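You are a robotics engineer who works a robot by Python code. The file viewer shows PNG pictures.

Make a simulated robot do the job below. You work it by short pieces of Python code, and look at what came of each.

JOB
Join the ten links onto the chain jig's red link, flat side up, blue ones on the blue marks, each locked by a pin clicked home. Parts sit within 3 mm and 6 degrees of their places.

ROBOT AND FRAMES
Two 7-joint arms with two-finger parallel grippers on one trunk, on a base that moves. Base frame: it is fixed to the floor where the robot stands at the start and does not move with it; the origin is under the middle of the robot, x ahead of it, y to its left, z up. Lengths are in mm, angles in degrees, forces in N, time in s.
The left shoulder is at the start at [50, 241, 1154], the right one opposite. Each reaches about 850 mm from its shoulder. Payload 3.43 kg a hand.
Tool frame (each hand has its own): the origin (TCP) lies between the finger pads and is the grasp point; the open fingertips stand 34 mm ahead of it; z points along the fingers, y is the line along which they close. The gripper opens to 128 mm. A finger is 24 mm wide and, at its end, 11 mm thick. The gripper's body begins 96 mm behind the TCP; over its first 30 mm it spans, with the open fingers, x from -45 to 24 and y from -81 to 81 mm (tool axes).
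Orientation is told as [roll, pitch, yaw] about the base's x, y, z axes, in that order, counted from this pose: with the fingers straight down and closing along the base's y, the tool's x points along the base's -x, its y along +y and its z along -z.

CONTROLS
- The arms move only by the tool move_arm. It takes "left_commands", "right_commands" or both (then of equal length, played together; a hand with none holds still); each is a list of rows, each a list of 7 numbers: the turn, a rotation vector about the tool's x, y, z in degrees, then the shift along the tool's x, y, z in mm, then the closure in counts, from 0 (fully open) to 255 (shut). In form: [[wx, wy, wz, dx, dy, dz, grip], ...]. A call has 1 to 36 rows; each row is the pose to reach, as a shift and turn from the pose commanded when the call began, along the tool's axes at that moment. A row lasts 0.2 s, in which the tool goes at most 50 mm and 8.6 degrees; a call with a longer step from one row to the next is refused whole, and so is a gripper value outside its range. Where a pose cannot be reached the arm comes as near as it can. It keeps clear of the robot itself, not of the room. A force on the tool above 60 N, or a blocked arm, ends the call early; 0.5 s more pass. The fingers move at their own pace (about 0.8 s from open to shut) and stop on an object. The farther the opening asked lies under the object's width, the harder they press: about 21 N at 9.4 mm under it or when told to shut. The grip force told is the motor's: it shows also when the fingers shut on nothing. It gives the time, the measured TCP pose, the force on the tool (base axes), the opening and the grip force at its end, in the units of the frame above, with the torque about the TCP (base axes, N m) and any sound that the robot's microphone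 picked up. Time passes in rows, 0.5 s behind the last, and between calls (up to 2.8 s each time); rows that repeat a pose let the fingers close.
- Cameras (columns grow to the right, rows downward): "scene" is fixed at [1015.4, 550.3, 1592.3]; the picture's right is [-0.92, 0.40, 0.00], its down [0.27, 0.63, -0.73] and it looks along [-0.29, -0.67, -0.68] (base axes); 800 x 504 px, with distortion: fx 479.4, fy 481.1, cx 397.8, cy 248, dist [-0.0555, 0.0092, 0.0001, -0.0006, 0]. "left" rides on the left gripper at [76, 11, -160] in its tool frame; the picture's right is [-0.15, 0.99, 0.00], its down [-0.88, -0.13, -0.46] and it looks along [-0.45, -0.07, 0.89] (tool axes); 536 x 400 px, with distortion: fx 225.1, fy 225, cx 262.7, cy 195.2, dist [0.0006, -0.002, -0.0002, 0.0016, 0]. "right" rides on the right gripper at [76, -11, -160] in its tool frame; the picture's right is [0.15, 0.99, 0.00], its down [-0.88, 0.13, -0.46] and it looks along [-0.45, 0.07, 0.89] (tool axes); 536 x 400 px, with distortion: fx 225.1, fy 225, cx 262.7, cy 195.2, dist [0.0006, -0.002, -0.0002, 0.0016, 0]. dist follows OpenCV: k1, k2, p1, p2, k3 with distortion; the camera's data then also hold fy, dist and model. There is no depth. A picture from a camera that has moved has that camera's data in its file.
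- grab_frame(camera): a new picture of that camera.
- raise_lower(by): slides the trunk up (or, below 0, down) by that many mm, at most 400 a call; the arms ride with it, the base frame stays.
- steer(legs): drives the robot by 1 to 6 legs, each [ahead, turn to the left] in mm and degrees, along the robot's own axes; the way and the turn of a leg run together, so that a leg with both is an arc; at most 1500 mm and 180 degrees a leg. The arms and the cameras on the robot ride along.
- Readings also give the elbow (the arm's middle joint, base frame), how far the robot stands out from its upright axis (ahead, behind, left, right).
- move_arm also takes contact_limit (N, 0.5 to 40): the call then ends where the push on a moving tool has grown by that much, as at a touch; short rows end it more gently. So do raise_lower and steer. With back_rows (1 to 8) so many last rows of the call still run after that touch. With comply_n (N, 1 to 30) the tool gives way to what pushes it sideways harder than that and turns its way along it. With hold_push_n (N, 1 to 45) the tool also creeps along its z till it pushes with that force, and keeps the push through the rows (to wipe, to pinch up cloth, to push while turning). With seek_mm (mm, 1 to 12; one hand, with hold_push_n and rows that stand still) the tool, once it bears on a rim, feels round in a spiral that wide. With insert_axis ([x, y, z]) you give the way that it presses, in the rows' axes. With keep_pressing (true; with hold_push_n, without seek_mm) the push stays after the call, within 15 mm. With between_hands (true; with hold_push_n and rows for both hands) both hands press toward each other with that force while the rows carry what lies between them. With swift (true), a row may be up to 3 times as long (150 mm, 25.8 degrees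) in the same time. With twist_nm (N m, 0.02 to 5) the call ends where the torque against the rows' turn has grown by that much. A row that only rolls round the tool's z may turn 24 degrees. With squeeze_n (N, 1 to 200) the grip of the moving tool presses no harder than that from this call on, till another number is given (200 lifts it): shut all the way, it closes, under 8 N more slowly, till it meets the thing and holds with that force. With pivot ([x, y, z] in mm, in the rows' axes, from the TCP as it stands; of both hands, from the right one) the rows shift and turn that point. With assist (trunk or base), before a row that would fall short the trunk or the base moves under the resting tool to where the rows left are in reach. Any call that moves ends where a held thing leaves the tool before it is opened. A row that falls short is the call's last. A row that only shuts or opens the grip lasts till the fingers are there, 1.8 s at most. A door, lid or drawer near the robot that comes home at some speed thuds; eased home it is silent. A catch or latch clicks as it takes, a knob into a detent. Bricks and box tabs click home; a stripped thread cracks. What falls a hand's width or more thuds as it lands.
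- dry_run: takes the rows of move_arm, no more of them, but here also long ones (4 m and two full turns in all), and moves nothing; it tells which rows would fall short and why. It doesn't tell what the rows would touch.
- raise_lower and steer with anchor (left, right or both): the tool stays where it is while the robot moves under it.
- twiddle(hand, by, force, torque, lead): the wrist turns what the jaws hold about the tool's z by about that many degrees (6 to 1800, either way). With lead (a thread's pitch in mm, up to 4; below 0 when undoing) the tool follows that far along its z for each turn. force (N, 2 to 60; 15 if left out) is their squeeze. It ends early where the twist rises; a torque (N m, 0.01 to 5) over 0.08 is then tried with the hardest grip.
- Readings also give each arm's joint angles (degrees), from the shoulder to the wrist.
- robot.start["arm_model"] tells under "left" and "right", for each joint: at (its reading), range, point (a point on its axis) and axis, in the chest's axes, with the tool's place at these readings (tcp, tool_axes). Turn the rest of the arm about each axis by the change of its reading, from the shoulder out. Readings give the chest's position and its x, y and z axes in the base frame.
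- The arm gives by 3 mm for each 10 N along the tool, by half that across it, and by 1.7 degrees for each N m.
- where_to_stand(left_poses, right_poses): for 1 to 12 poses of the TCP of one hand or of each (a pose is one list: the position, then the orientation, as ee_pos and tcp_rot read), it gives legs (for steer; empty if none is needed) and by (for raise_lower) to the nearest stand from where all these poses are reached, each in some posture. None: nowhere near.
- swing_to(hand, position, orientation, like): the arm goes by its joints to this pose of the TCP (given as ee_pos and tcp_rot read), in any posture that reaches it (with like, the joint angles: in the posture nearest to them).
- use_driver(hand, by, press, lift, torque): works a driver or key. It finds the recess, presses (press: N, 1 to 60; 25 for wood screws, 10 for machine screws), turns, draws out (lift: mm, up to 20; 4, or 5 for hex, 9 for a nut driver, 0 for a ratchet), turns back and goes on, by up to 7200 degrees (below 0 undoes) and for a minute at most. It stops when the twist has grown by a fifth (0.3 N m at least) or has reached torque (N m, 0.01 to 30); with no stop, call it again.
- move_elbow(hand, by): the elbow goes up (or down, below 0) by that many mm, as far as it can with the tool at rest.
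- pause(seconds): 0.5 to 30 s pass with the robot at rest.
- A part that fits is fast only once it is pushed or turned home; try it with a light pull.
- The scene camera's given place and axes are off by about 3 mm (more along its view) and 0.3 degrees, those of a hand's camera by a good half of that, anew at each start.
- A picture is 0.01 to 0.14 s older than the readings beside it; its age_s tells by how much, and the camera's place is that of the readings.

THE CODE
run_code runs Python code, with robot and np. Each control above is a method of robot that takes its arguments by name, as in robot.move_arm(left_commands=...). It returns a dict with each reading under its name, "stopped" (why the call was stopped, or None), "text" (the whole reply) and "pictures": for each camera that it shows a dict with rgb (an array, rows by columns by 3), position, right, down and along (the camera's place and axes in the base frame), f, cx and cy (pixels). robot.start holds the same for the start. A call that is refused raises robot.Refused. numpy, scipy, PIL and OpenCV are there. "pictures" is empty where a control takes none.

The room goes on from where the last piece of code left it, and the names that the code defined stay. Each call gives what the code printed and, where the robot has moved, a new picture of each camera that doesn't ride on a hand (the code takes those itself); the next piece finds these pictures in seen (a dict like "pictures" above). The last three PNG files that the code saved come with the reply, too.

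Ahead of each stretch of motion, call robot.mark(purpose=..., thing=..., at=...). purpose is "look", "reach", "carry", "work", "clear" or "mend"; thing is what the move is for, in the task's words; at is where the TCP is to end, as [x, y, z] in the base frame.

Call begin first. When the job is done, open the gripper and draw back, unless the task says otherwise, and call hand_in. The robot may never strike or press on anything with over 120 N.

Request:
begin()

```text
The code runs in /workdir/runs/start0.
clock: 0.0
left_ee_pos: [440.5, 1.1, 1133.8]
left_tcp_rot: [0.0, 0.0, 0.1]
left_wrist_force: [-0.1, 1.1, -0.5]
left_moment: [0.02, -0.01, -0.03]
left_gripper_width: 127.8
left_grasp_force: 0.1
left_joint angles: [127.3, 7.7, -102.2, 75.3, -52.8, 93.8, -115.1]
left_elbow: [296.9, 263.9, 1338.7]
right_ee_pos: [359.4, -358.8, 1089.6]
right_tcp_rot: [0.0, 0.0, -0.1]
right_wrist_force: [0.2, 0.3, 0.0]
right_moment: [0.01, -0.04, 0.0]
right_gripper_width: 128.0
right_grasp_force: 0.0
right_joint angles: [-11.7, 119.1, 28.3, 112.2, -58.2, 91.8, -147.0]
right_elbow: [98.8, -506.2, 1306.6]
trunk travel left (down, up): [-325.0, 76.0]
robot x, y, heading: [0.1, 1.3, 0.1]
stands out: [486.0, 280.0, 329.0, 581.0]
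chest position: [0.2, -0.3, 1154.6]
chest axes: [[1.0, 0.0, 0.0], [0.0, 1.0, 0.0], [0.0, 0.0, 1.0]]
at 0 s; pictures: scene
```

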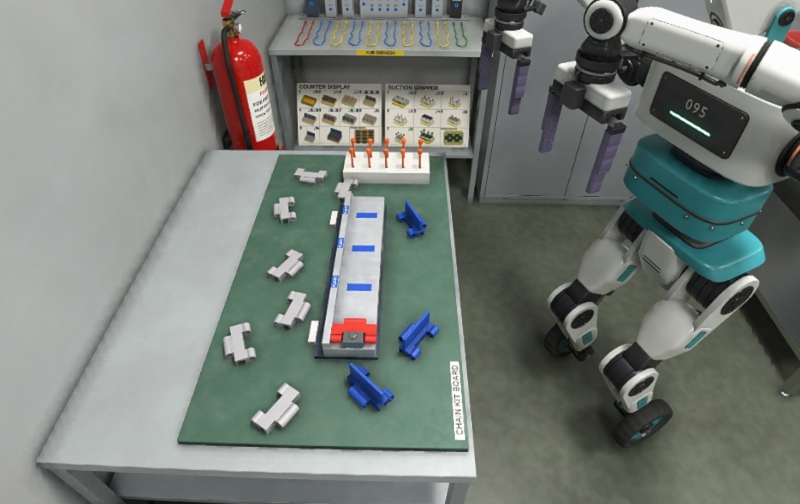

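```python
import cv2, json
from PIL import Image
print(robot.start.keys())
for k,v in robot.start.items():
    if k not in('pictures','text'): print(k,v)
p=robot.start['pictures']['scene']
print({k:v for k,v in p.items() if k!='rgb'})
im=p['rgb']
Image.fromarray(im[130:460,170:490]).resize((1280,1320),Image.LANCZOS).save('s.png')
for c in ['left','right']:
    r=robot.grab_frame(camera=c)
    q=r['pictures'][c]
    print({k:v for k,v in q.items() if k!='rgb'})
    Image.fromarray(q['rgb']).resize((1072,800),Image.LANCZOS).save(c+'.png')
```

```text
dict_keys(['stopped', 'text', 'clock', 'left_ee_pos', 'left_tcp_rot', 'left_wrist_force', 'left_moment', 'left_gripper_width', 'left_grasp_force', 'left_joint angles', 'left_elbow', 'right_ee_pos', 'right_tcp_rot', 'right_wrist_force', 'right_moment', 'right_gripper_width', 'right_grasp_force', 'right_joint angles', 'right_elbow', 'trunk travel left (down, up)', 'robot x, y, heading', 'stands out', 'chest position', 'chest axes', 'pictures', 'arm_model'])
stopped None
clock 0.0
left_ee_pos [440.5, 1.1, 1133.8]
left_tcp_rot [0.0, 0.0, 0.1]
left_wrist_force [-0.1, 1.1, -0.5]
left_moment [0.02, -0.01, -0.03]
left_gripper_width 127.8
left_grasp_force 0.1
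left_joint angles [127.3, 7.7, -102.2, 75.3, -52.8, 93.8, -115.1]
left_elbow [296.9, 263.9, 1338.7]
right_ee_pos [359.4, -358.8, 1089.6]
right_tcp_rot [0.0, 0.0, -0.1]
right_wrist_force [0.2, 0.3, 0.0]
right_moment [0.01, -0.04, 0.0]
right_gripper_width 128.0
right_grasp_force 0.0
right_joint angles [-11.7, 119.1, 28.3, 112.2, -58.2, 91.8, -147.0]
right_elbow [98.8, -506.2, 1306.6]
trunk travel left (down, up) [-325.0, 76.0]
robot x, y, heading [0.1, 1.3, 0.1]
stands out [486.0, 280.0, 329.0, 581.0]
chest position [0.2, -0.3, 1154.6]
chest axes [[1.0, 0.0, 0.0], [0.0, 1.0, 0.0], [0.0, 0.0, 1.0]]
arm_model {'left': {'at': [127.3, 7.72, -102.16, 75.27, -52.84, 93.82, -115.13], 'range': [[-66.0, 170.0], [-23.0, 147.0], [-147.0, 147.0], [2.0, 144.0], [-164.0, 164.0], [-115.0, 115.0], [-172.0, 172.0]], 'point': [[50.0, 176.7, 0.0], [50.0, 241.1, 0.0], [123.3, 253.6, 55.8], [299.0, 263.4, 184.4], [353.9, 184.3, 202.9], [440.6, 0.2, 216.7], [440.6, 0.1, 161.7]], 'axis': [[0.0, -1.0, 0.0], [-0.6059, 0.0, 0.7955], [-0.7883, -0.1344, -0.6004], [0.5698, 0.2087, -0.7948], [-0.425, 0.9027, -0.0677], [0.9047, 0.426, 0.0004], [-0.0008, 0.0007, 1.0]], 'slides': [False, False, False, False, False, False, False], 'tcp': [440.8, 0.0, -19.3], 'tool_axes': [[-1.0, -0.0014, -0.0008], [-0.0014, 1.0, -0.0007], [0.0008, -0.0007, -1.0]]}, 'right': {'at': [-11.68, 119.09, 28.34, 112.17, -58.2, 91.78, -146.98], 'range': [[-66.0, 170.0], [-23.0, 147.0], [-147.0, 147.0], [2.0, 144.0], [-164.0, 164.0], [-115.0, 115.0], [-172.0, 172.0]], 'point': [[50.0, -176.8, 0.0], [50.0, -241.2, 0.0], [59.2, -322.4, 44.3], [99.4, -507.4, 152.2], [188.9, -469.7, 165.7], [360.0, -358.8, 172.1], [360.1, -358.8, 117.1]], 'axis': [[0.0, -1.0, 0.0], [-0.9793, 0.0, 0.2025], [0.0985, -0.8739, 0.4761], [-0.3092, 0.4279, 0.8493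], [0.8388, 0.5435, 0.0315], [-0.5438, 0.8392, -0.0003], [0.0005, 0.0, -1.0]], 'slides': [False, False, False, False, False, False, False], 'tcp': [360.2, -358.8, -63.9], 'tool_axes': [[-1.0, 0.0013, -0.0005], [0.0013, 1.0, 0.0], [0.0005, 0.0, -1.0]]}}
{'position': array([1015.4,  550.3, 1592.3]), 'right': array([-0.9185,  0.3955,  0.    ]), 'down': array([ 0.2704,  0.6279, -0.7298]), 'along': array([-0.2886, -0.6703, -0.6836]), 'f': 479.4, 'cx': 397.8, 'cy': 248.0, 'fy': 481.1, 'dist': array([-0.0555,  0.0092,  0.0001, -0.0006,  0.    ]), 'model': 'radial', 'age_s': 0.044}
{'position': array([ 364.6,   10.8, 1293.2]), 'right': array([ 1.445e-01,  9.895e-01, -4.000e-04]), 'down': array([ 0.8802, -0.1284,  0.4567]), 'along': array([ 0.4519, -0.0663, -0.8896]), 'f': 225.1, 'cx': 262.7, 'cy': 195.2, 'fy': 225.0, 'dist': array([ 0.0006, -0.002 , -0.0002,  0.0016,  0.    ]), 'model': 'radial', 'age_s': 0.027}
{'position': array([ 283.4, -370.1, 1249. ]), 'right': array([-0.1453,  0.9894,  0.0016]), 'down': array([0.8805, 0.1286, 0.4563]), 'along': array([ 0.4513,  0.0677, -0.8898]), 'f': 225.1, 'cx': 262.7, 'cy': 195.2, 'fy': 225.0, 'dist': array([ 0.0006, -0.002 , -0.0002,  0.0016,  0.    ]), 'model': 'radial', 'age_s': 0.039}
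at 0 s; pictures: s.png, left.png, right.png
```

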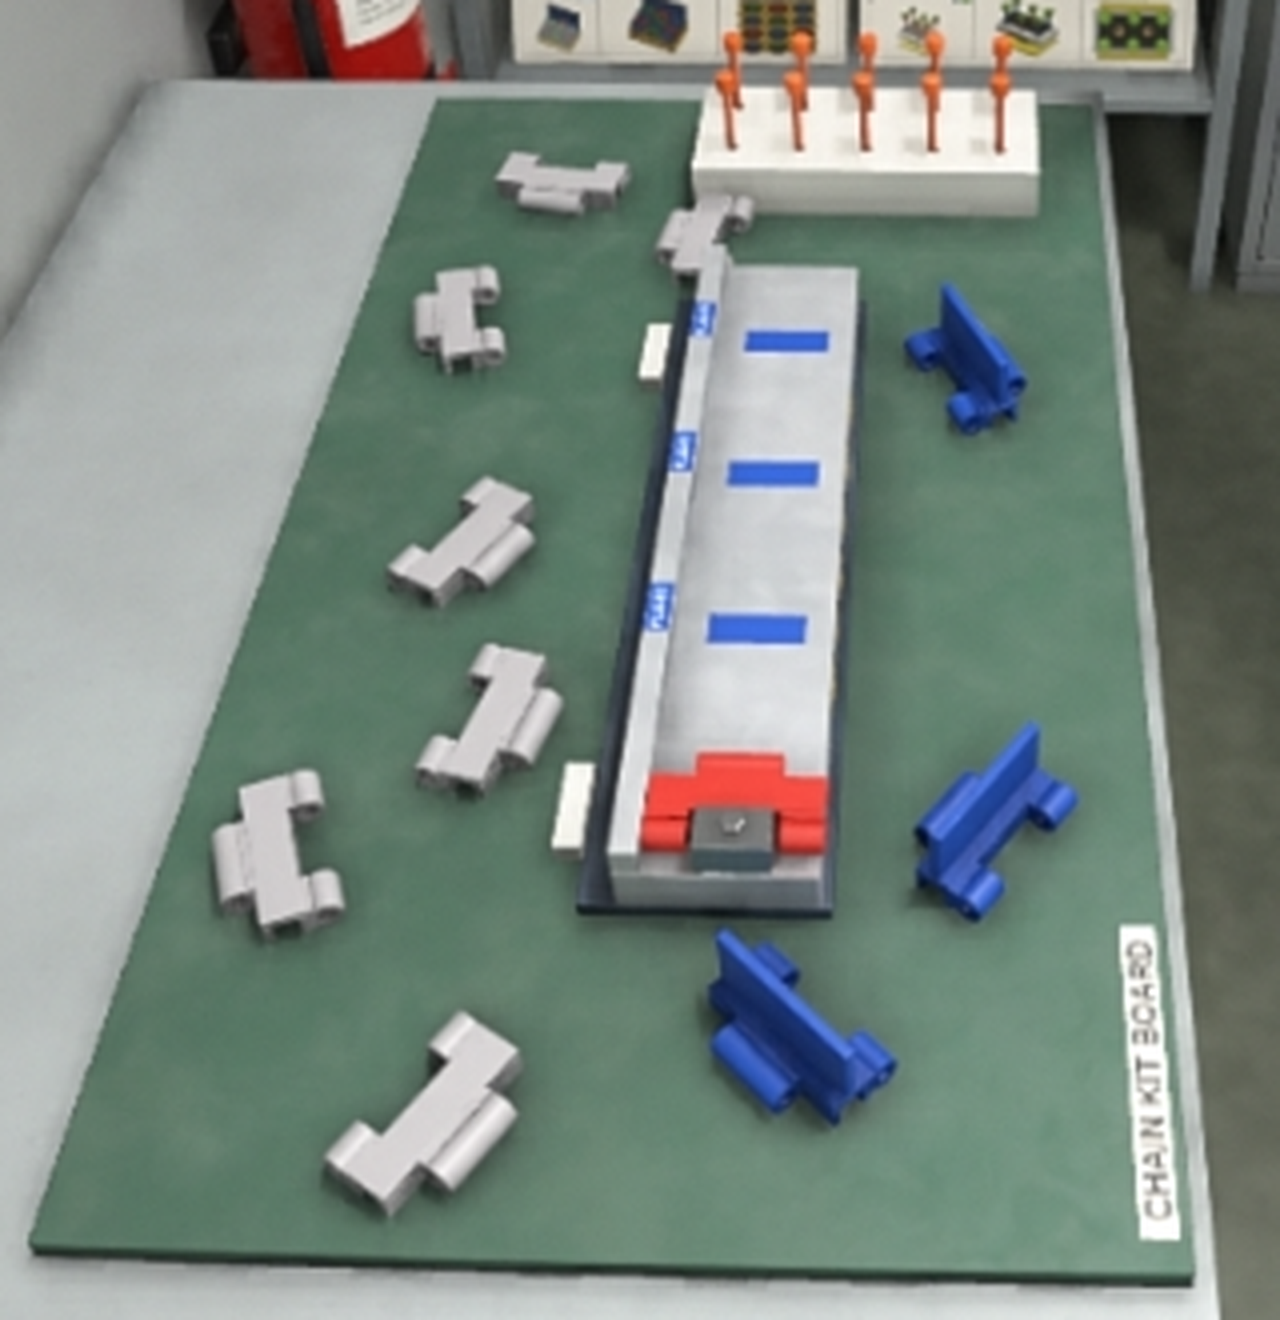

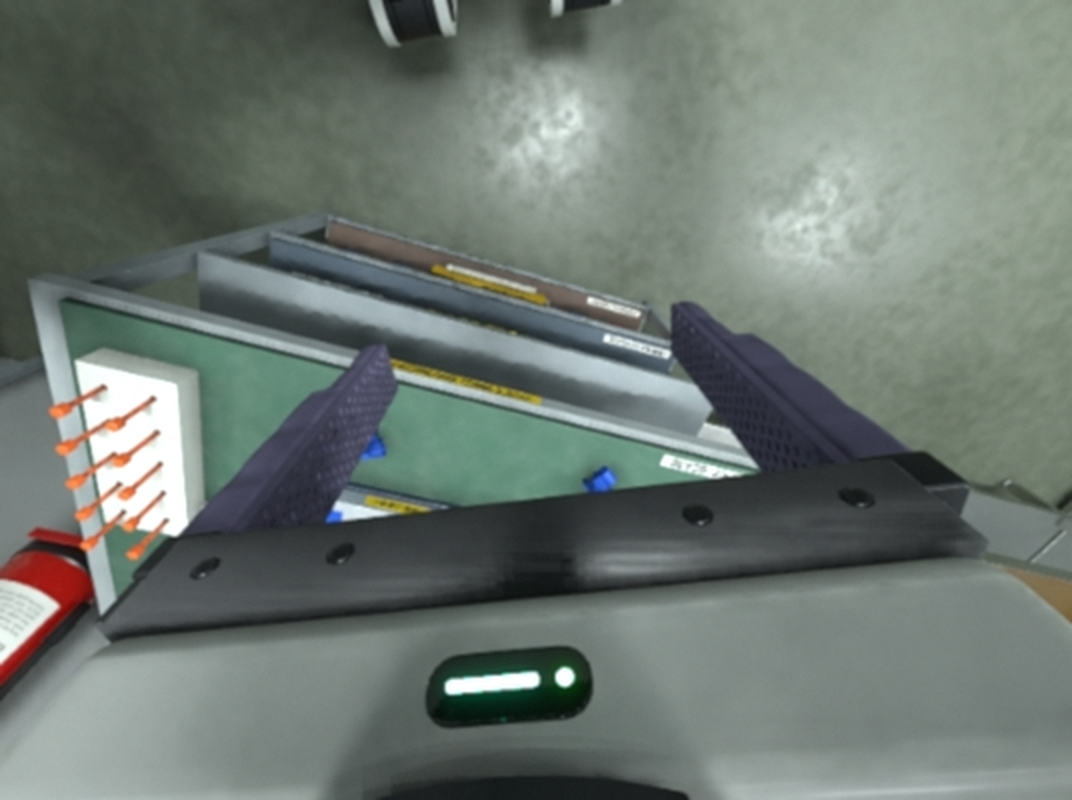

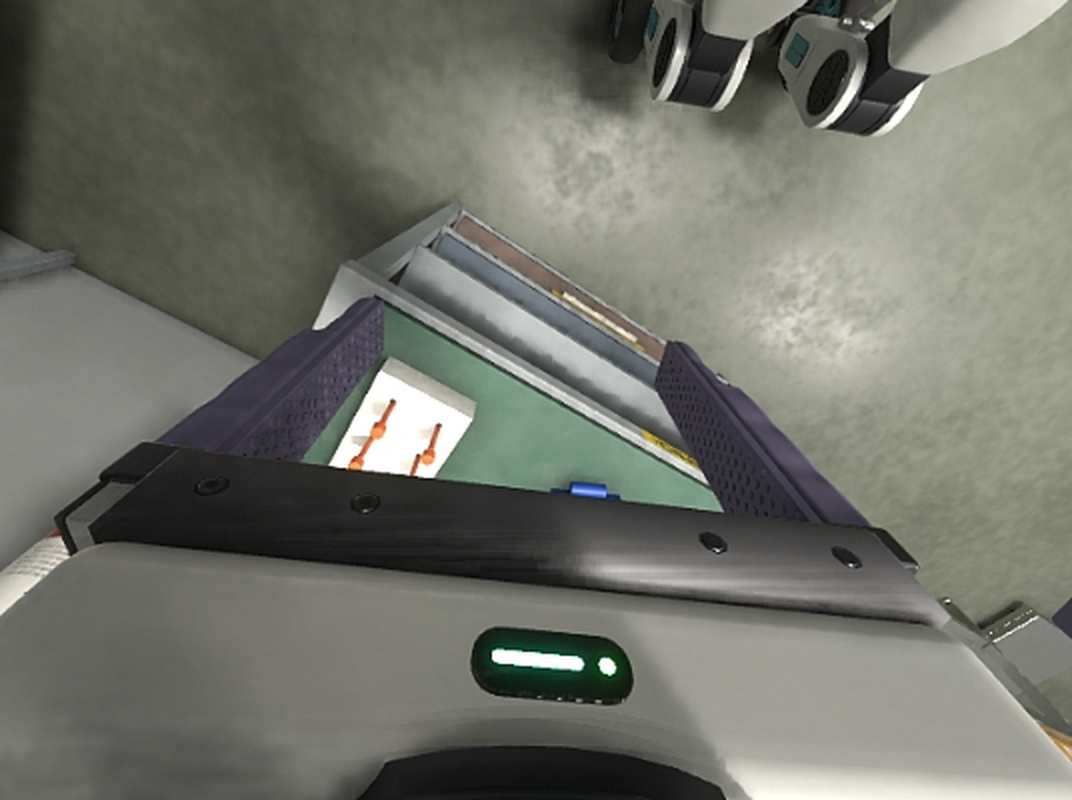

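```python
from scipy.spatial.transform import Rotation as Rot
from scipy.optimize import least_squares
np.set_printoptions(precision=2,suppress=True,linewidth=150)
def Kof(p): return np.array([[p['f'],0,p['cx']],[0,p.get('fy',p['f']),p['cy']],[0,0,1.]])
def Rcam(p):
    M=np.array([p['right'],p['down'],p['along']],float).T
    U,_,Vt=np.linalg.svd(M); return U@Vt
def ray(p,uv):
    n=cv2.undistortPoints(np.array([[uv]],float),Kof(p),np.array(p['dist'],float))[0,0]
    d=Rcam(p)@np.array([n[0],n[1],1.]); return np.array(p['position'],float),d/np.linalg.norm(d)
def proj(p,X):
    X=np.atleast_2d(np.array(X,float)); Xc=(X-np.array(p['position']))@Rcam(p)
    uv,_=cv2.projectPoints(Xc,np.zeros(3),np.zeros(3),Kof(p),np.array(p['dist'],float)); return uv[:,0]
def onz(p,uv,z):
    o,d=ray(p,uv); return o+d*(z-o[2])/d[2]
def tri(obs):
    A=np.zeros((3,3));b=np.zeros(3)
    for p,uv in obs:
        o,d=ray(p,uv);M=np.eye(3)-np.outer(d,d);A+=M;b+=M@o
    X=np.linalg.solve(A,b); return X,[ (proj(p,X)[0]-uv) for p,uv in obs]
def grab(c,n=1):
    q=dict(robot.grab_frame(camera=c)['pictures'][c])
    if n>1:
        a=q['rgb'].astype(float)
        for i in range(n-1): a=a+robot.grab_frame(camera=c)['pictures'][c]['rgb']
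        q['rgb']=np.clip(a/n+.5,0,255).astype(np.uint8)
    return q
def crop(p,x0,y0,x1,y1,s,name=None,grid=10):
    im=p['rgb'] if isinstance(p,dict) else p
    a=cv2.resize(im[y0:y1,x0:x1],None,fx=s,fy=s,interpolation=cv2.INTER_CUBIC).copy()
    if grid:
        for x in range((x0+grid-1)//grid*grid,x1,grid):
            X=int((x-x0+.5)*s); cv2.line(a,(X,0),(X,8),(255,255,0),1); cv2.putText(a,str(x),(X-12,20),0,0.4,(255,255,0),1)
        for y in range((y0+grid-1)//grid*grid,y1,grid):
            Y=int((y-y0+.5)*s); cv2.line(a,(0,Y),(8,Y),(255,255,0),1); cv2.putText(a,str(y),(10,Y+4),0,0.4,(255,255,0),1)
    if name: Image.fromarray(a).save(name)
    return a
a=grab('scene');b=grab('scene');print(np.abs(a['rgb'].astype(float)-b['rgb']).mean())
S0=grab('scene',8);L0=grab('left',4);R0=grab('right',4)
crop(S0,285,125,465,245,7,'a.png')
crop(L0,10,130,130,290,7,'b.png')
crop(R0,150,120,330,260,7,'c.png')
```

```text
0.7996536044973545
at 0 s; pictures: a.png, b.png, c.png
```

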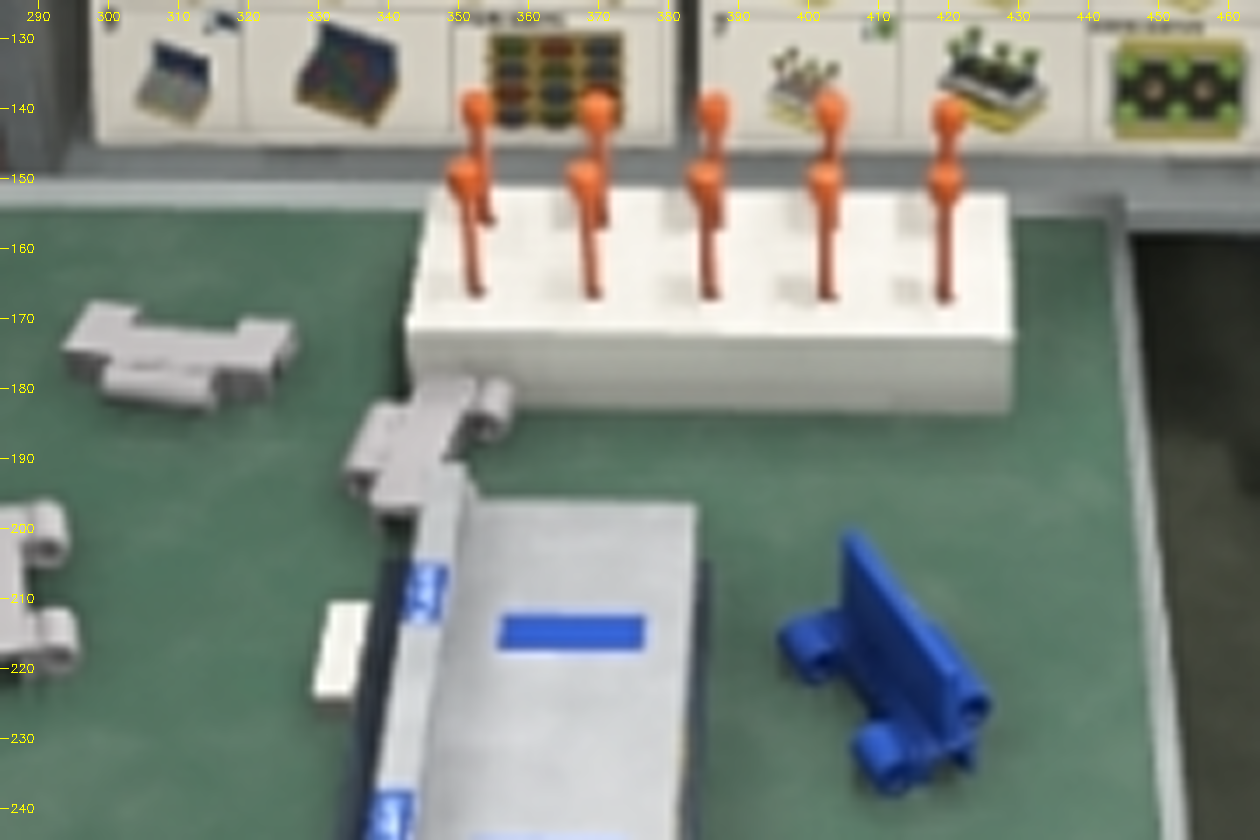

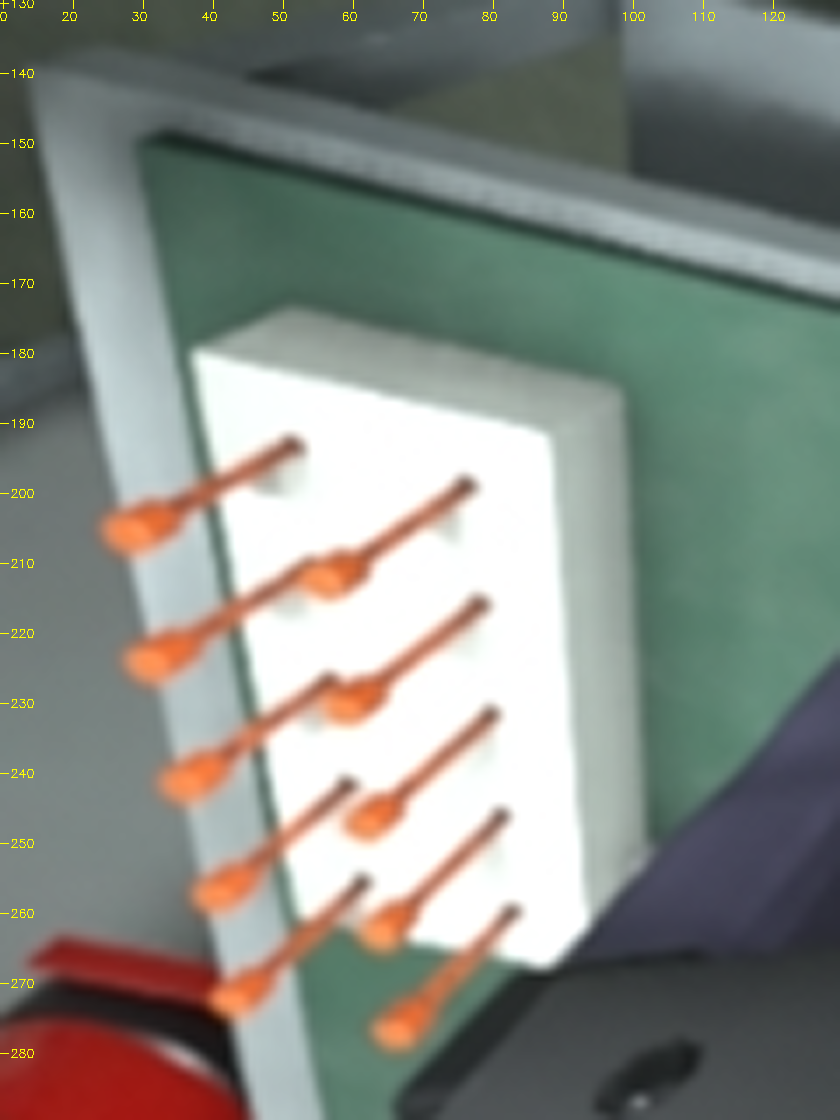

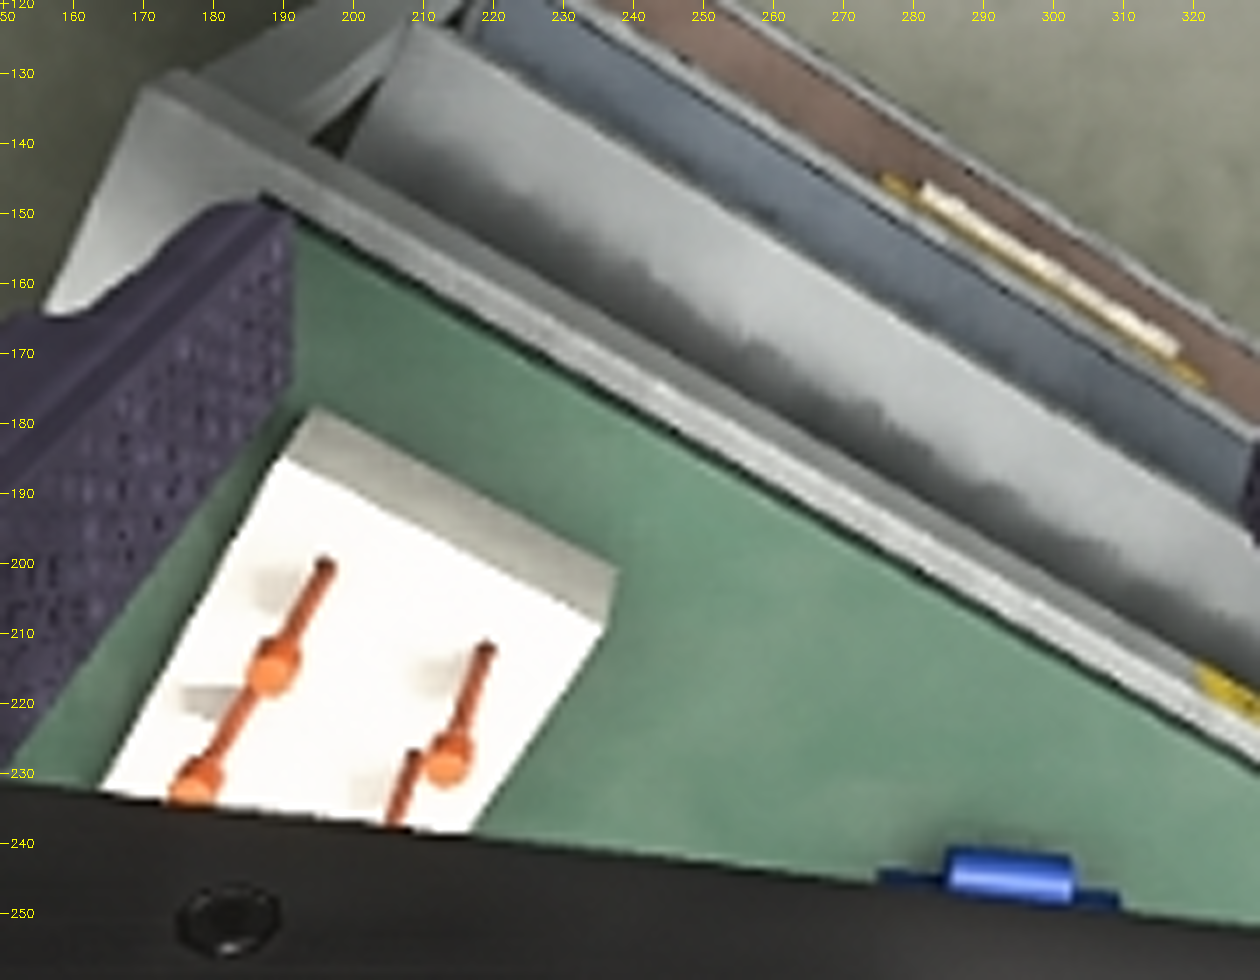

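```python
def px(x0,y0,s,X,Y): return np.array([x0+X/s-.5,y0+Y/s-.5])
A=lambda X,Y:(S0,px(285,125,7,X,Y));B=lambda X,Y:(L0,px(10,130,7,X,Y));C=lambda X,Y:(R0,px(150,120,7,X,Y))
for n,o in dict(top1=[A(1016,338),B(553,434),C(603,628)],top2=[A(1008,194),B(192,350),C(277,456)],bot1=[A(1011,413),B(624,386),C(618,570)],
  pinb1=[A(945,298),B(466,485),C(486,650)],pint1=[A(945,177),B(320,578),C(446,766)],pint2=[A(948,110),B(124,531),C(270,675)],pint5=[A(463,172),B(394,1032)],pint10=[A(475,102),B(232,1000)],
  board=[A(1107,218),B(140,146)],table=[A(1125,198),B(30,85),C(143,90)],top3=[A(407,330),B(548,968)]).items():
    X,e=tri(o);print(n,X,np.array(e).ravel())
crop(S0,295,270,455,420,8,'a.png')
crop(S0,210,240,330,440,6,'b.png')
crop(S0,260,160,400,300,8,'c.png')
```

```text
top1 [ 517.94 -389.04  867.27] [ 0.37  1.33 -2.09 -0.21  0.    1.11]
top2 [ 476.58 -480.21  868.35] [ 0.43  1.18 -1.96 -0.09 -0.29  1.01]
bot1 [ 517.83 -388.69  833.24] [ 0.61  1.22 -1.59 -0.09 -0.27  1.05]
pinb1 [ 530.56 -422.64  867.86] [ 0.8   1.36 -1.47 -0.14 -0.74  1.42]
pint1 [ 531.79 -423.79  921.35] [ 0.82  1.28 -1.23  0.15 -0.95  1.28]
pint2 [ 510.02 -467.93  921.59] [ 0.69  1.   -0.85  0.12 -1.    1.08]
pint5 [ 697.66 -497.55  923.11] [ 0.33  1.   -1.29  0.89]
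pint10 [ 677.01 -542.97  923.17] [ 0.32  1.09 -1.55  0.98]
board [ 423.61 -492.02  837.76] [ 0.47  0.99 -1.71  0.76]
table [ 398.05 -527.76  822.24] [-0.31  0.49 -1.97 -1.96  0.25  1.92]
top3 [ 725.49 -498.    863.8 ] [-0.1  -0.25  0.29 -0.2 ]
at 0 s; pictures: a.png, b.png, c.png
```

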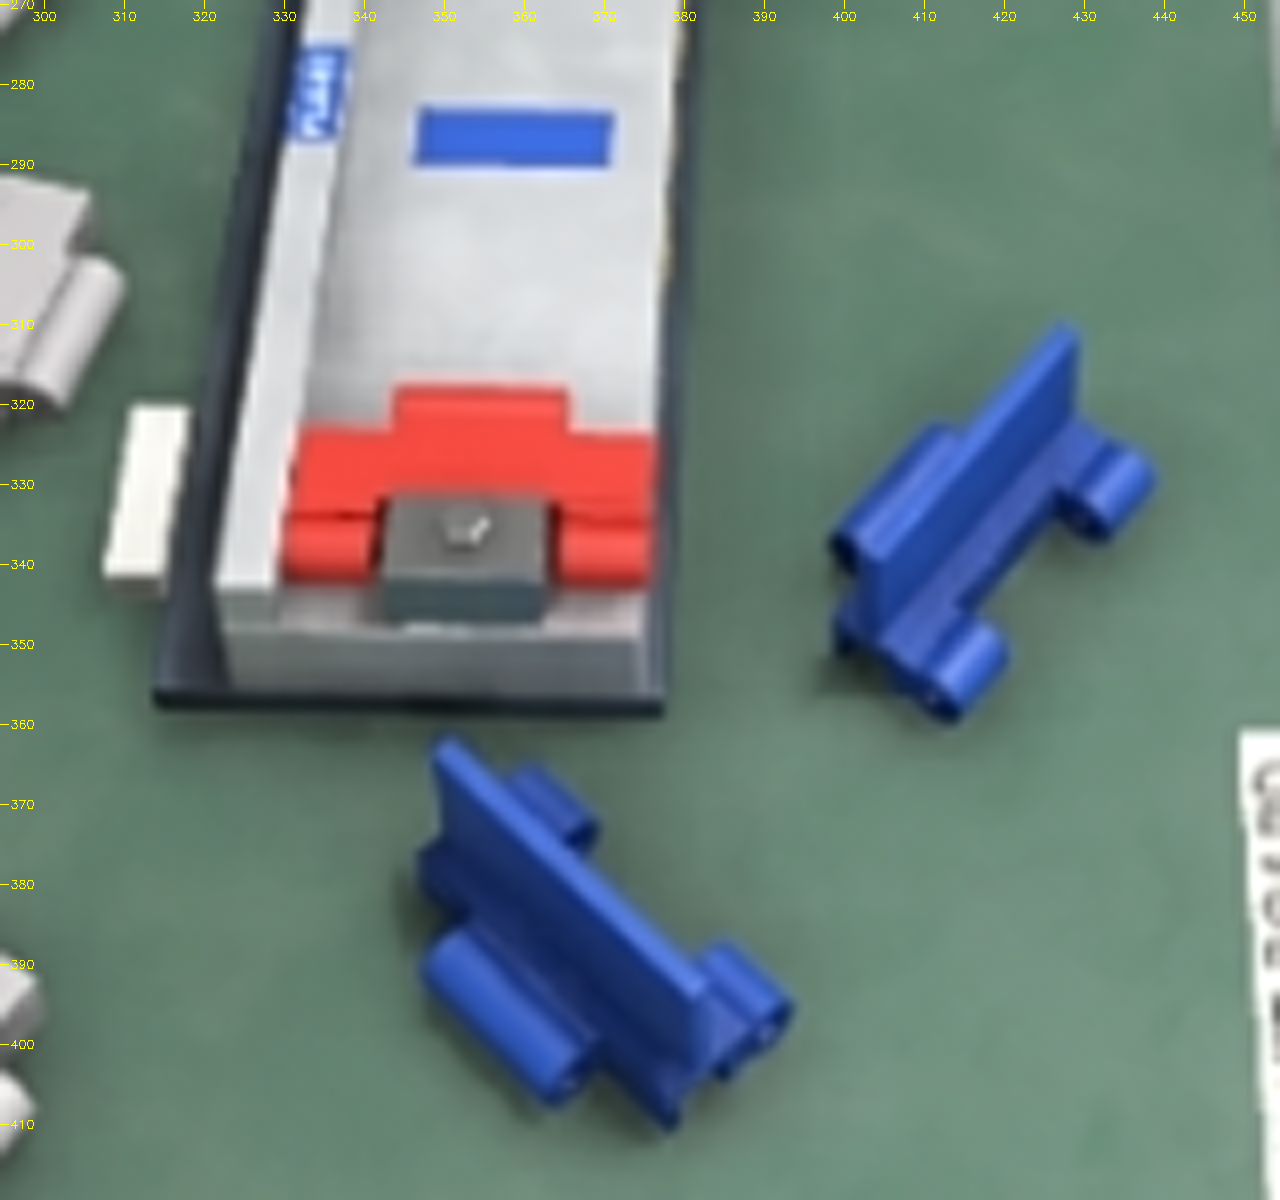

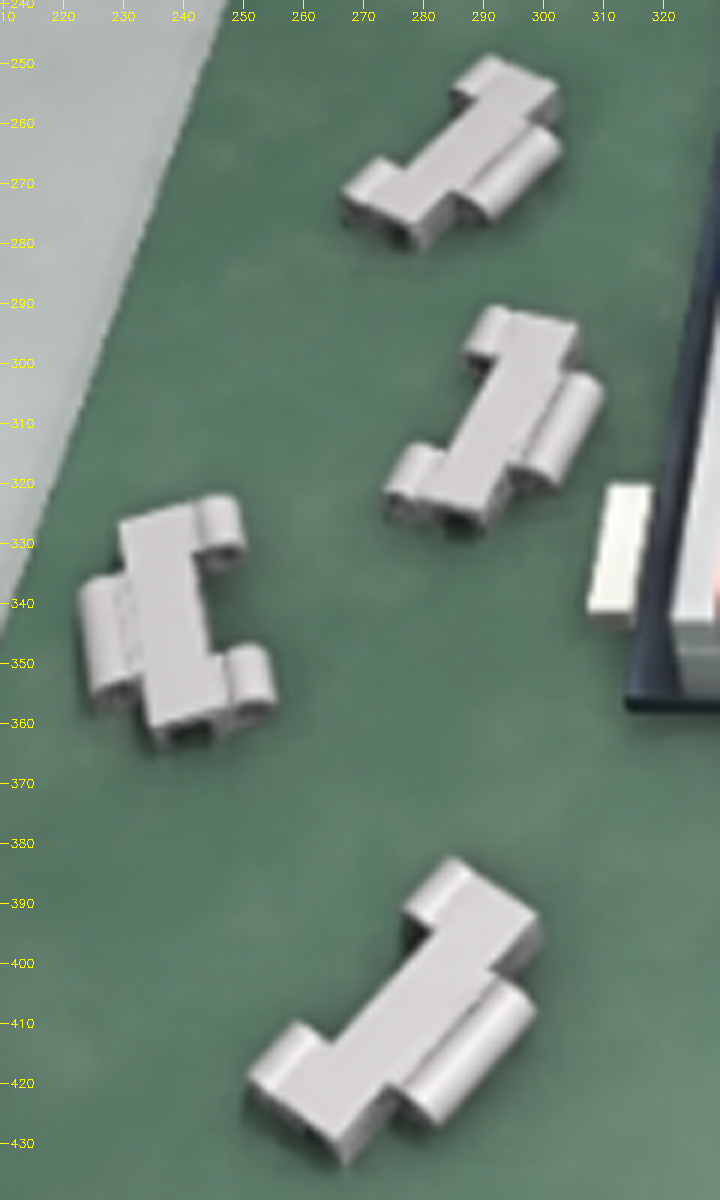

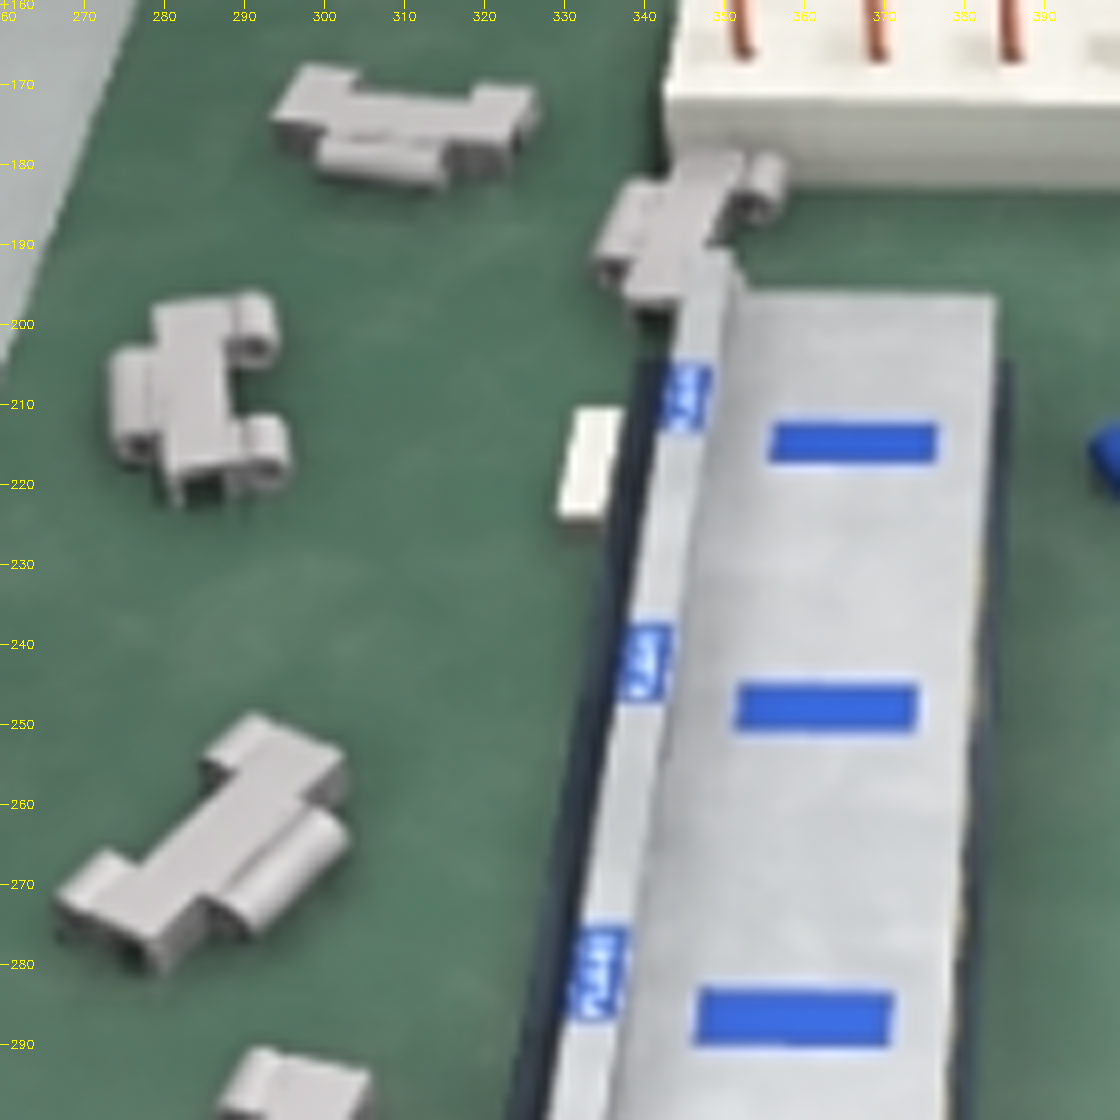

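```python
A=lambda X,Y:px(295,270,8,X,Y); Cc=lambda X,Y:px(260,160,8,X,Y)
ZB=834
for n,uv in dict(b1=(178,441.5),b2=(467.8,449),b3=(442.7,155.7),b4=(278.5,154.3)).items(): print(n,onz(S0,uv,ZB))
print('base bottom',onz(S0,A(155,708),ZB),onz(S0,A(664,716),ZB))
# heights by vertical edges
def height(p,uvb,zb,uvt):
    X=onz(p,uvb,zb); r=least_squares(lambda z:proj(p,[X[0],X[1],z[0]])[0]-uvt,[zb+10]); return X,r.x[0],r.fun
print('baseplate',height(S0,A(664,716),ZB,A(664,700)))
print('block',height(S0,A(642,692),ZB+4,A(643,637)))
print('wall',height(S0,A(230,686),ZB+4,A(217,585)))
for z in (858,862):
  print(z)
  for n,uv in dict(m1a=A(412,165),m1b=A(608,167),m1c=A(614,113),m1d=A(419,108),m2a=Cc(735,731),m2b=Cc(916,733),m2c=Cc(918,685),m3a=Cc(768,463),m3b=Cc(936,464),m3c=Cc(938,424),end=Cc(996,296),st=A(643,637)).items(): print(n,onz(S0,uv,z))
for n,uv in dict(r1=A(300,427),r2=A(657,435),r3=A(393,387),r4=A(568,388),r5=A(283,515),r6=A(650,520),w1=A(217,585),w2=A(279,586),w3=Cc(731,249)).items(): print(n,onz(S0,uv,874))
```

```text
b1 [1209.43   89.27  834.  ]
b2 [778.31 285.25 834.  ]
b3 [ 419.49 -502.12  834.  ]
b4 [ 858.55 -700.83  834.  ]
base bottom [957.41  19.67 834.  ] [849.    68.37 834.  ]
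baseplate (array([849.  ,  68.37, 834.  ]), np.float64(840.474443024594), array([-0.1 ,  0.01]))
block (array([852.16,  62.79, 838.  ]), np.float64(859.7748959319263), array([-0.52,  0.03]))
wall (array([939.9 ,  23.49, 838.  ]), np.float64(877.1769878539054), array([-0.72,  0.14]))
858
m1a [852.74 -96.05 858.  ]
m1b [806.81 -75.58 858.  ]
m1c [798.69 -92.43 858.  ]
m1d [ 844.67 -114.11  858.  ]
m2a [ 804.04 -202.01  858.  ]
m2b [ 758.04 -181.33  858.  ]
m2c [ 750.43 -199.37  858.  ]
m3a [ 756.37 -308.54  858.  ]
m3b [ 710.15 -288.09  858.  ]
m3c [ 702.64 -305.58  858.  ]
end [ 662.32 -358.04  858.  ]
st [850.86  61.92 858.  ]
862
m1a [853.63 -92.53 862.  ]
m1b [807.95 -72.17 862.  ]
m1c [799.87 -88.93 862.  ]
m1d [ 845.6  -110.49  862.  ]
m2a [ 805.2  -197.91  862.  ]
m2b [ 759.44 -177.34  862.  ]
m2c [ 751.87 -195.29  862.  ]
m3a [ 757.78 -303.87  862.  ]
m3b [ 711.81 -283.53  862.  ]
m3c [ 704.34 -300.91  862.  ]
end [ 664.24 -353.09  862.  ]
st [851.76  64.59 862.  ]
r1 [907.19 -14.25 874.  ]
r2 [830.81  21.05 874.  ]
r3 [883.23 -16.95 874.  ]
r4 [845.11  -0.28 874.  ]
r5 [918.56   8.55 874.  ]
r6 [841.25  43.2  874.  ]
w1 [938.27  21.37 874.  ]
w2 [925.38  27.17 874.  ]
w3 [ 737.34 -393.85  874.  ]
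at 0 s; pictures: none, as the robot has not moved
```

```python
d=onz(S0,A(643,637),860)-onz(S0,Cc(996,296),860); YAW=np.degrees(np.arctan2(-d[0],d[1]));print(YAW,np.linalg.norm(d))
O=np.array([851.3,63.2,0.])
def setframe(o,yaw):
    global O,YAW,RJ
    O=np.array(o,float);YAW=yaw;RJ=Rot.from_euler('z',yaw,degrees=True).as_matrix()
setframe(O,YAW)
def J2B(x): return np.array(x,float)@RJ.T+O
def B2J(x): return (np.array(x,float)-O)@RJ
def topview(p,z,u0,u1,v0,v1,s,name=None,grid=50):
    # picture: right = -v, up = +u
    vs=v1-(np.arange(int((v1-v0)*s))+.5)/s; us=u1-(np.arange(int((u1-u0)*s))+.5)/s
    V,U=np.meshgrid(vs,us); X=J2B(np.stack([U,V,np.full_like(U,z)],-1).reshape(-1,3))
    Xc=(X-np.array(p['position']))@Rcam(p); x=Xc[:,0]/Xc[:,2];y=Xc[:,1]/Xc[:,2];k=p['dist'];r2=x*x+y*y;f=1+k[0]*r2+k[1]*r2*r2
    xd=x*f+2*k[2]*x*y+k[3]*(r2+2*x*x); yd=y*f+k[2]*(r2+2*y*y)+2*k[3]*x*y
    mx=(xd*p['f']+p['cx']).reshape(U.shape).astype('f4');my=(yd*p['fy']+p['cy']).reshape(U.shape).astype('f4')
    a=cv2.remap(p['rgb'],mx,my,cv2.INTER_CUBIC)
    if grid:
        for v in range(int(np.ceil(v0/grid))*grid,int(v1),grid):
            X=int((v1-v)*s);cv2.line(a,(X,0),(X,10),(255,255,0),1);cv2.putText(a,str(v),(X-14,22),0,0.4,(255,255,0),1)
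            for u in range(int(np.ceil(u0/grid))*grid,int(u1),grid): cv2.circle(a,(X,int((u1-u)*s)),1,(255,255,0),-1)
        for u in range(int(np.ceil(u0/grid))*grid,int(u1),grid):
            Y=int((u1-u)*s);cv2.line(a,(0,Y),(10,Y),(255,255,0),1);cv2.putText(a,str(u),(12,Y+4),0,0.4,(255,255,0),1)
    if name: Image.fromarray(a).save(name)
    return a
topview(S0,848,-200,380,-730,220,1.6,'a.png')
topview(S0,874,-30,130,-160,30,6,'b.png',10)
topview(S0,848,60,290,-120,170,4,'c.png',10)
print(B2J([0,0,0]))
```

```text
-24.178288365011138 459.0931383493785
[-750.73 -406.33    0.  ]
at 0 s; pictures: a.png, b.png, c.png
```

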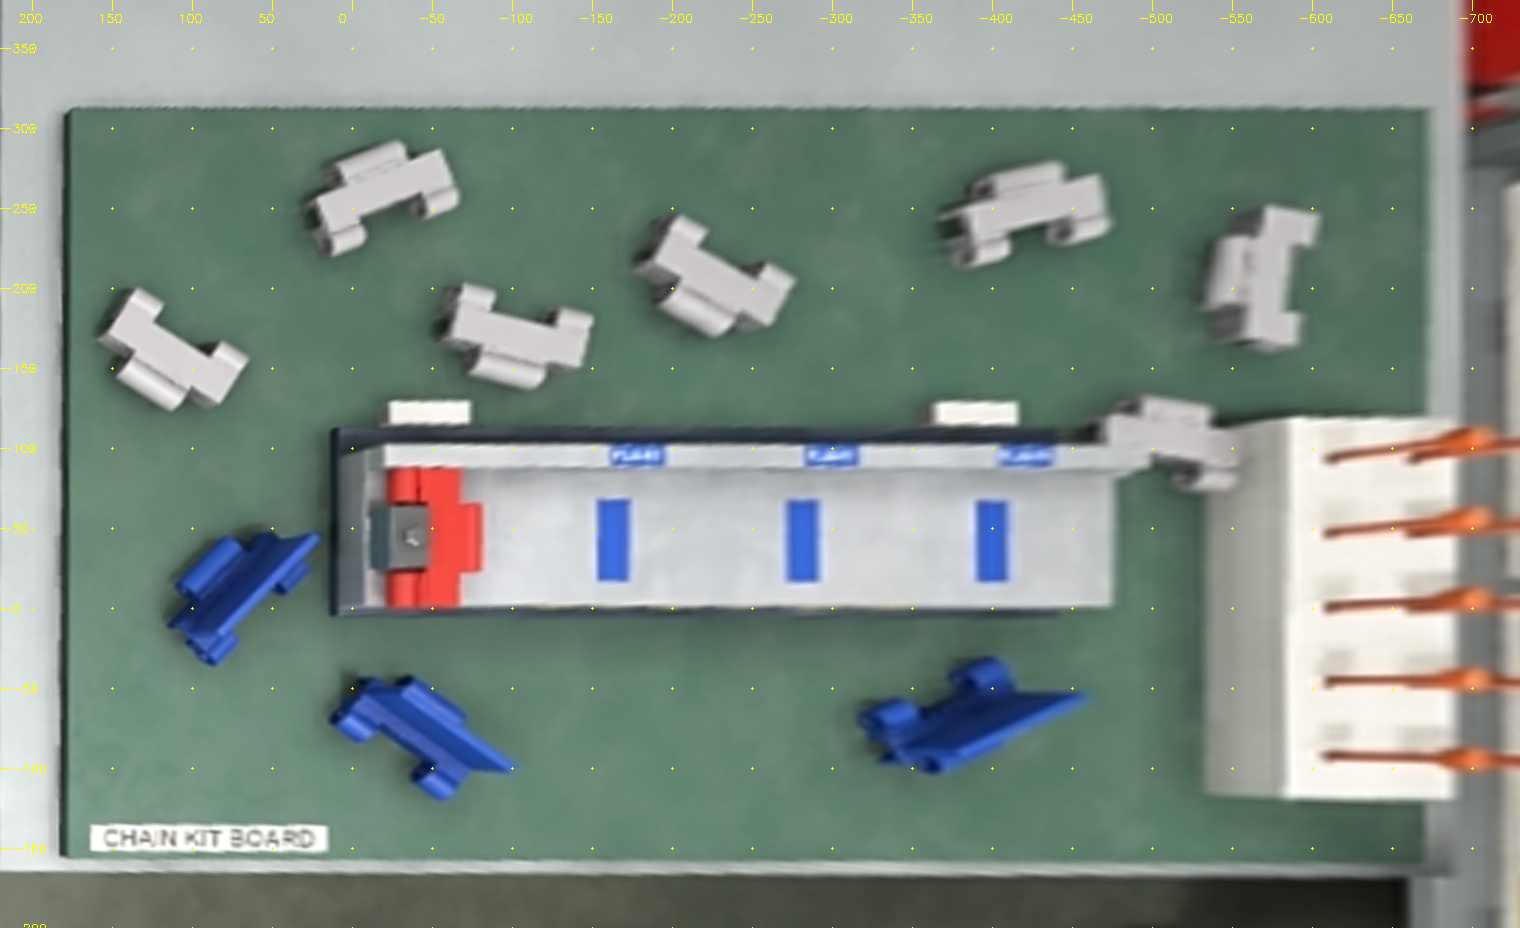

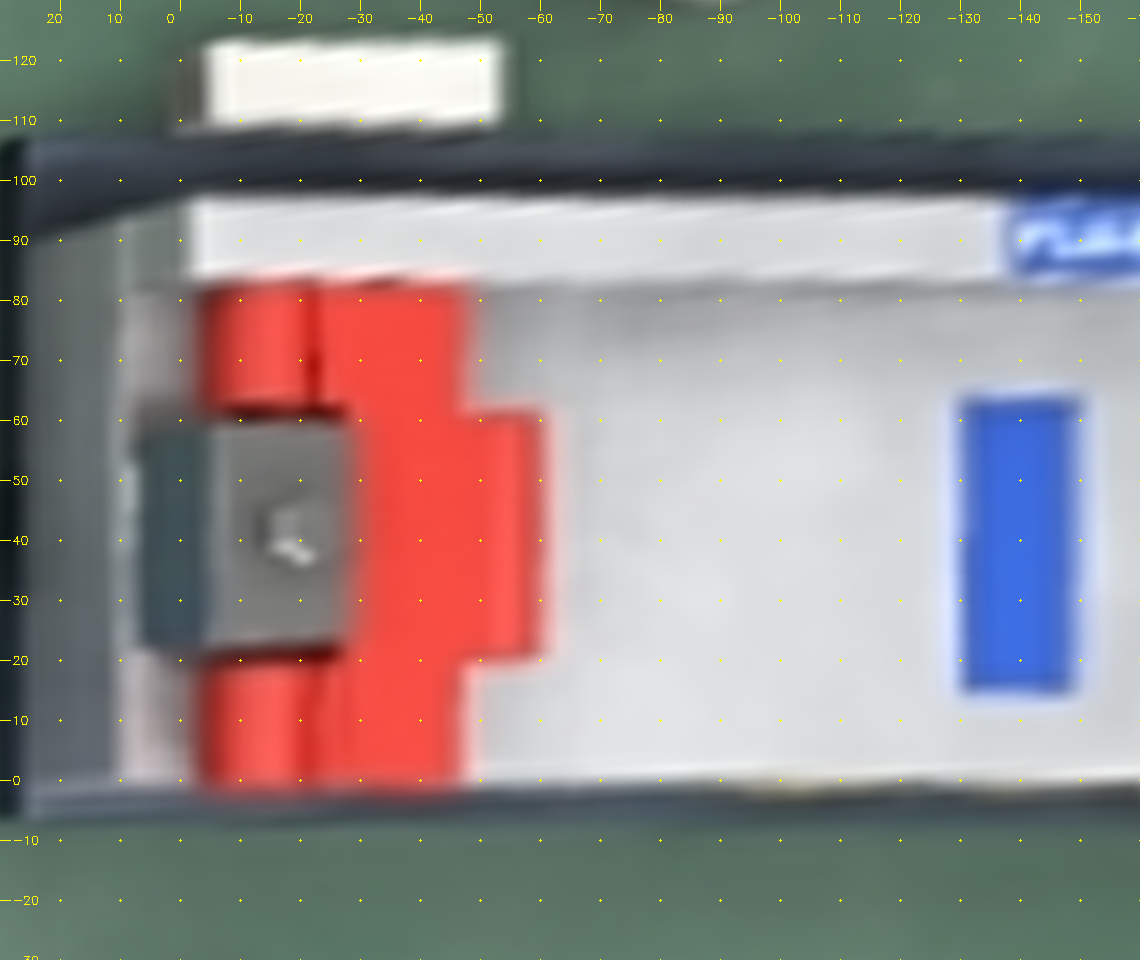

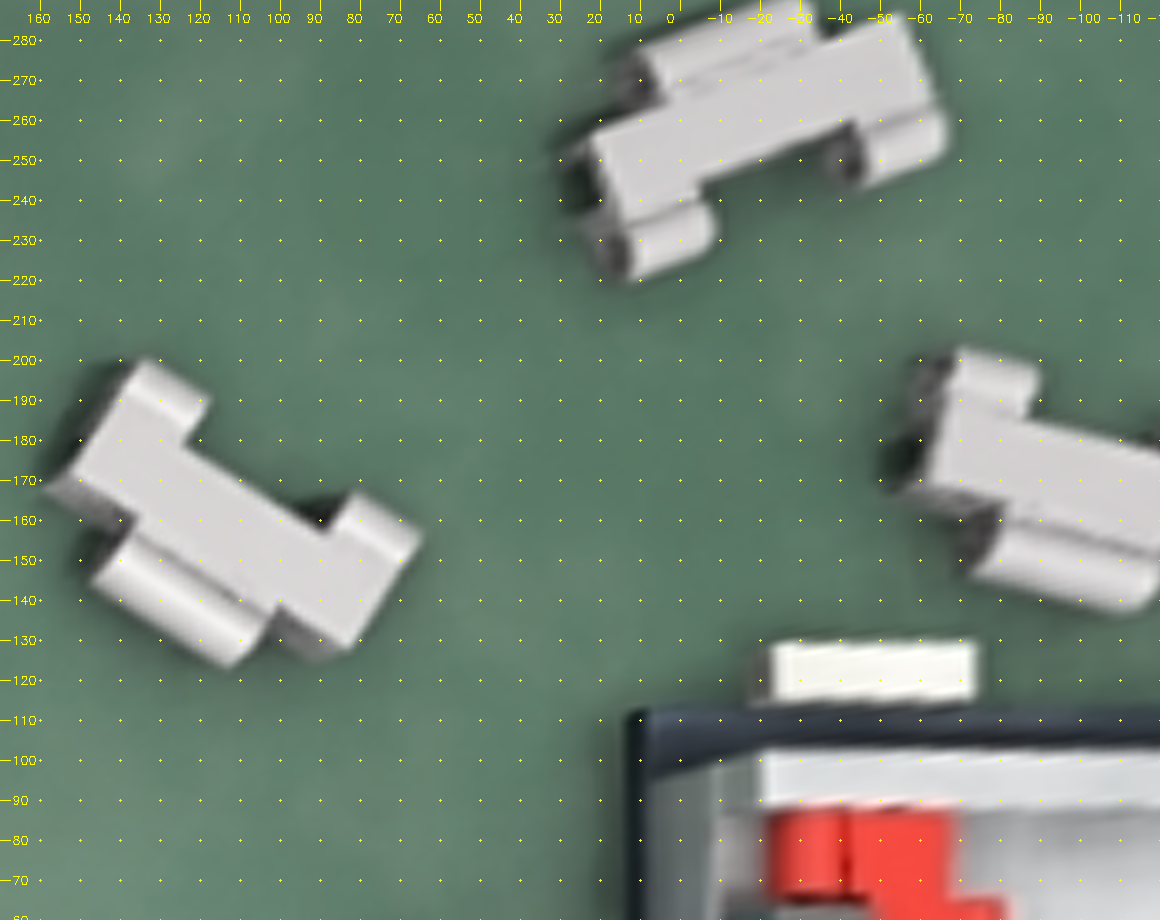

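```python
a=S0['rgb'].copy()
a=crop(a,520,100,800,470,3.4,None,20)
for z,col in ((0,(255,0,0)),(400,(0,255,0)),(800,(0,0,255))):
    for x in (0,100,200,300):
        uv=proj(S0,[[x,-250,z],[x,250,z]]);uv=((uv-[520,100]+.5)*3.4).astype(int)
        cv2.line(a,tuple(map(int,uv[0])),tuple(map(int,uv[1])),col,1)
Image.fromarray(a).save('a.png')
crop(R0,290,0,536,100,5,'b.png')
def eul(R): # tool rotation matrix -> rpy
    return Rot.from_matrix(R@np.diag([-1.,1,-1])).as_euler('xyz',degrees=True)
def Rof(rpy): return Rot.from_euler('xyz',rpy,degrees=True).as_matrix()@np.diag([-1.,1,-1])
def pose(j,yaw,pitch=0): return list(J2B(j))+[0,pitch,YAW+yaw]
print(robot.where_to_stand(left_poses=[pose([275,-15,868],20),pose([42,-90,894],-90),pose([150,120,868],-33)],right_poses=[pose([265,-420,868],13),pose([-30,-55,885],0,-45),pose([210,-550,868],90)]))
```

```text
{'stopped': None, 'text': 'legs: None\nby: None', 'legs': None, 'by': None, 'pictures': {}}
at 0 s; pictures: scene, a.png, b.png
```

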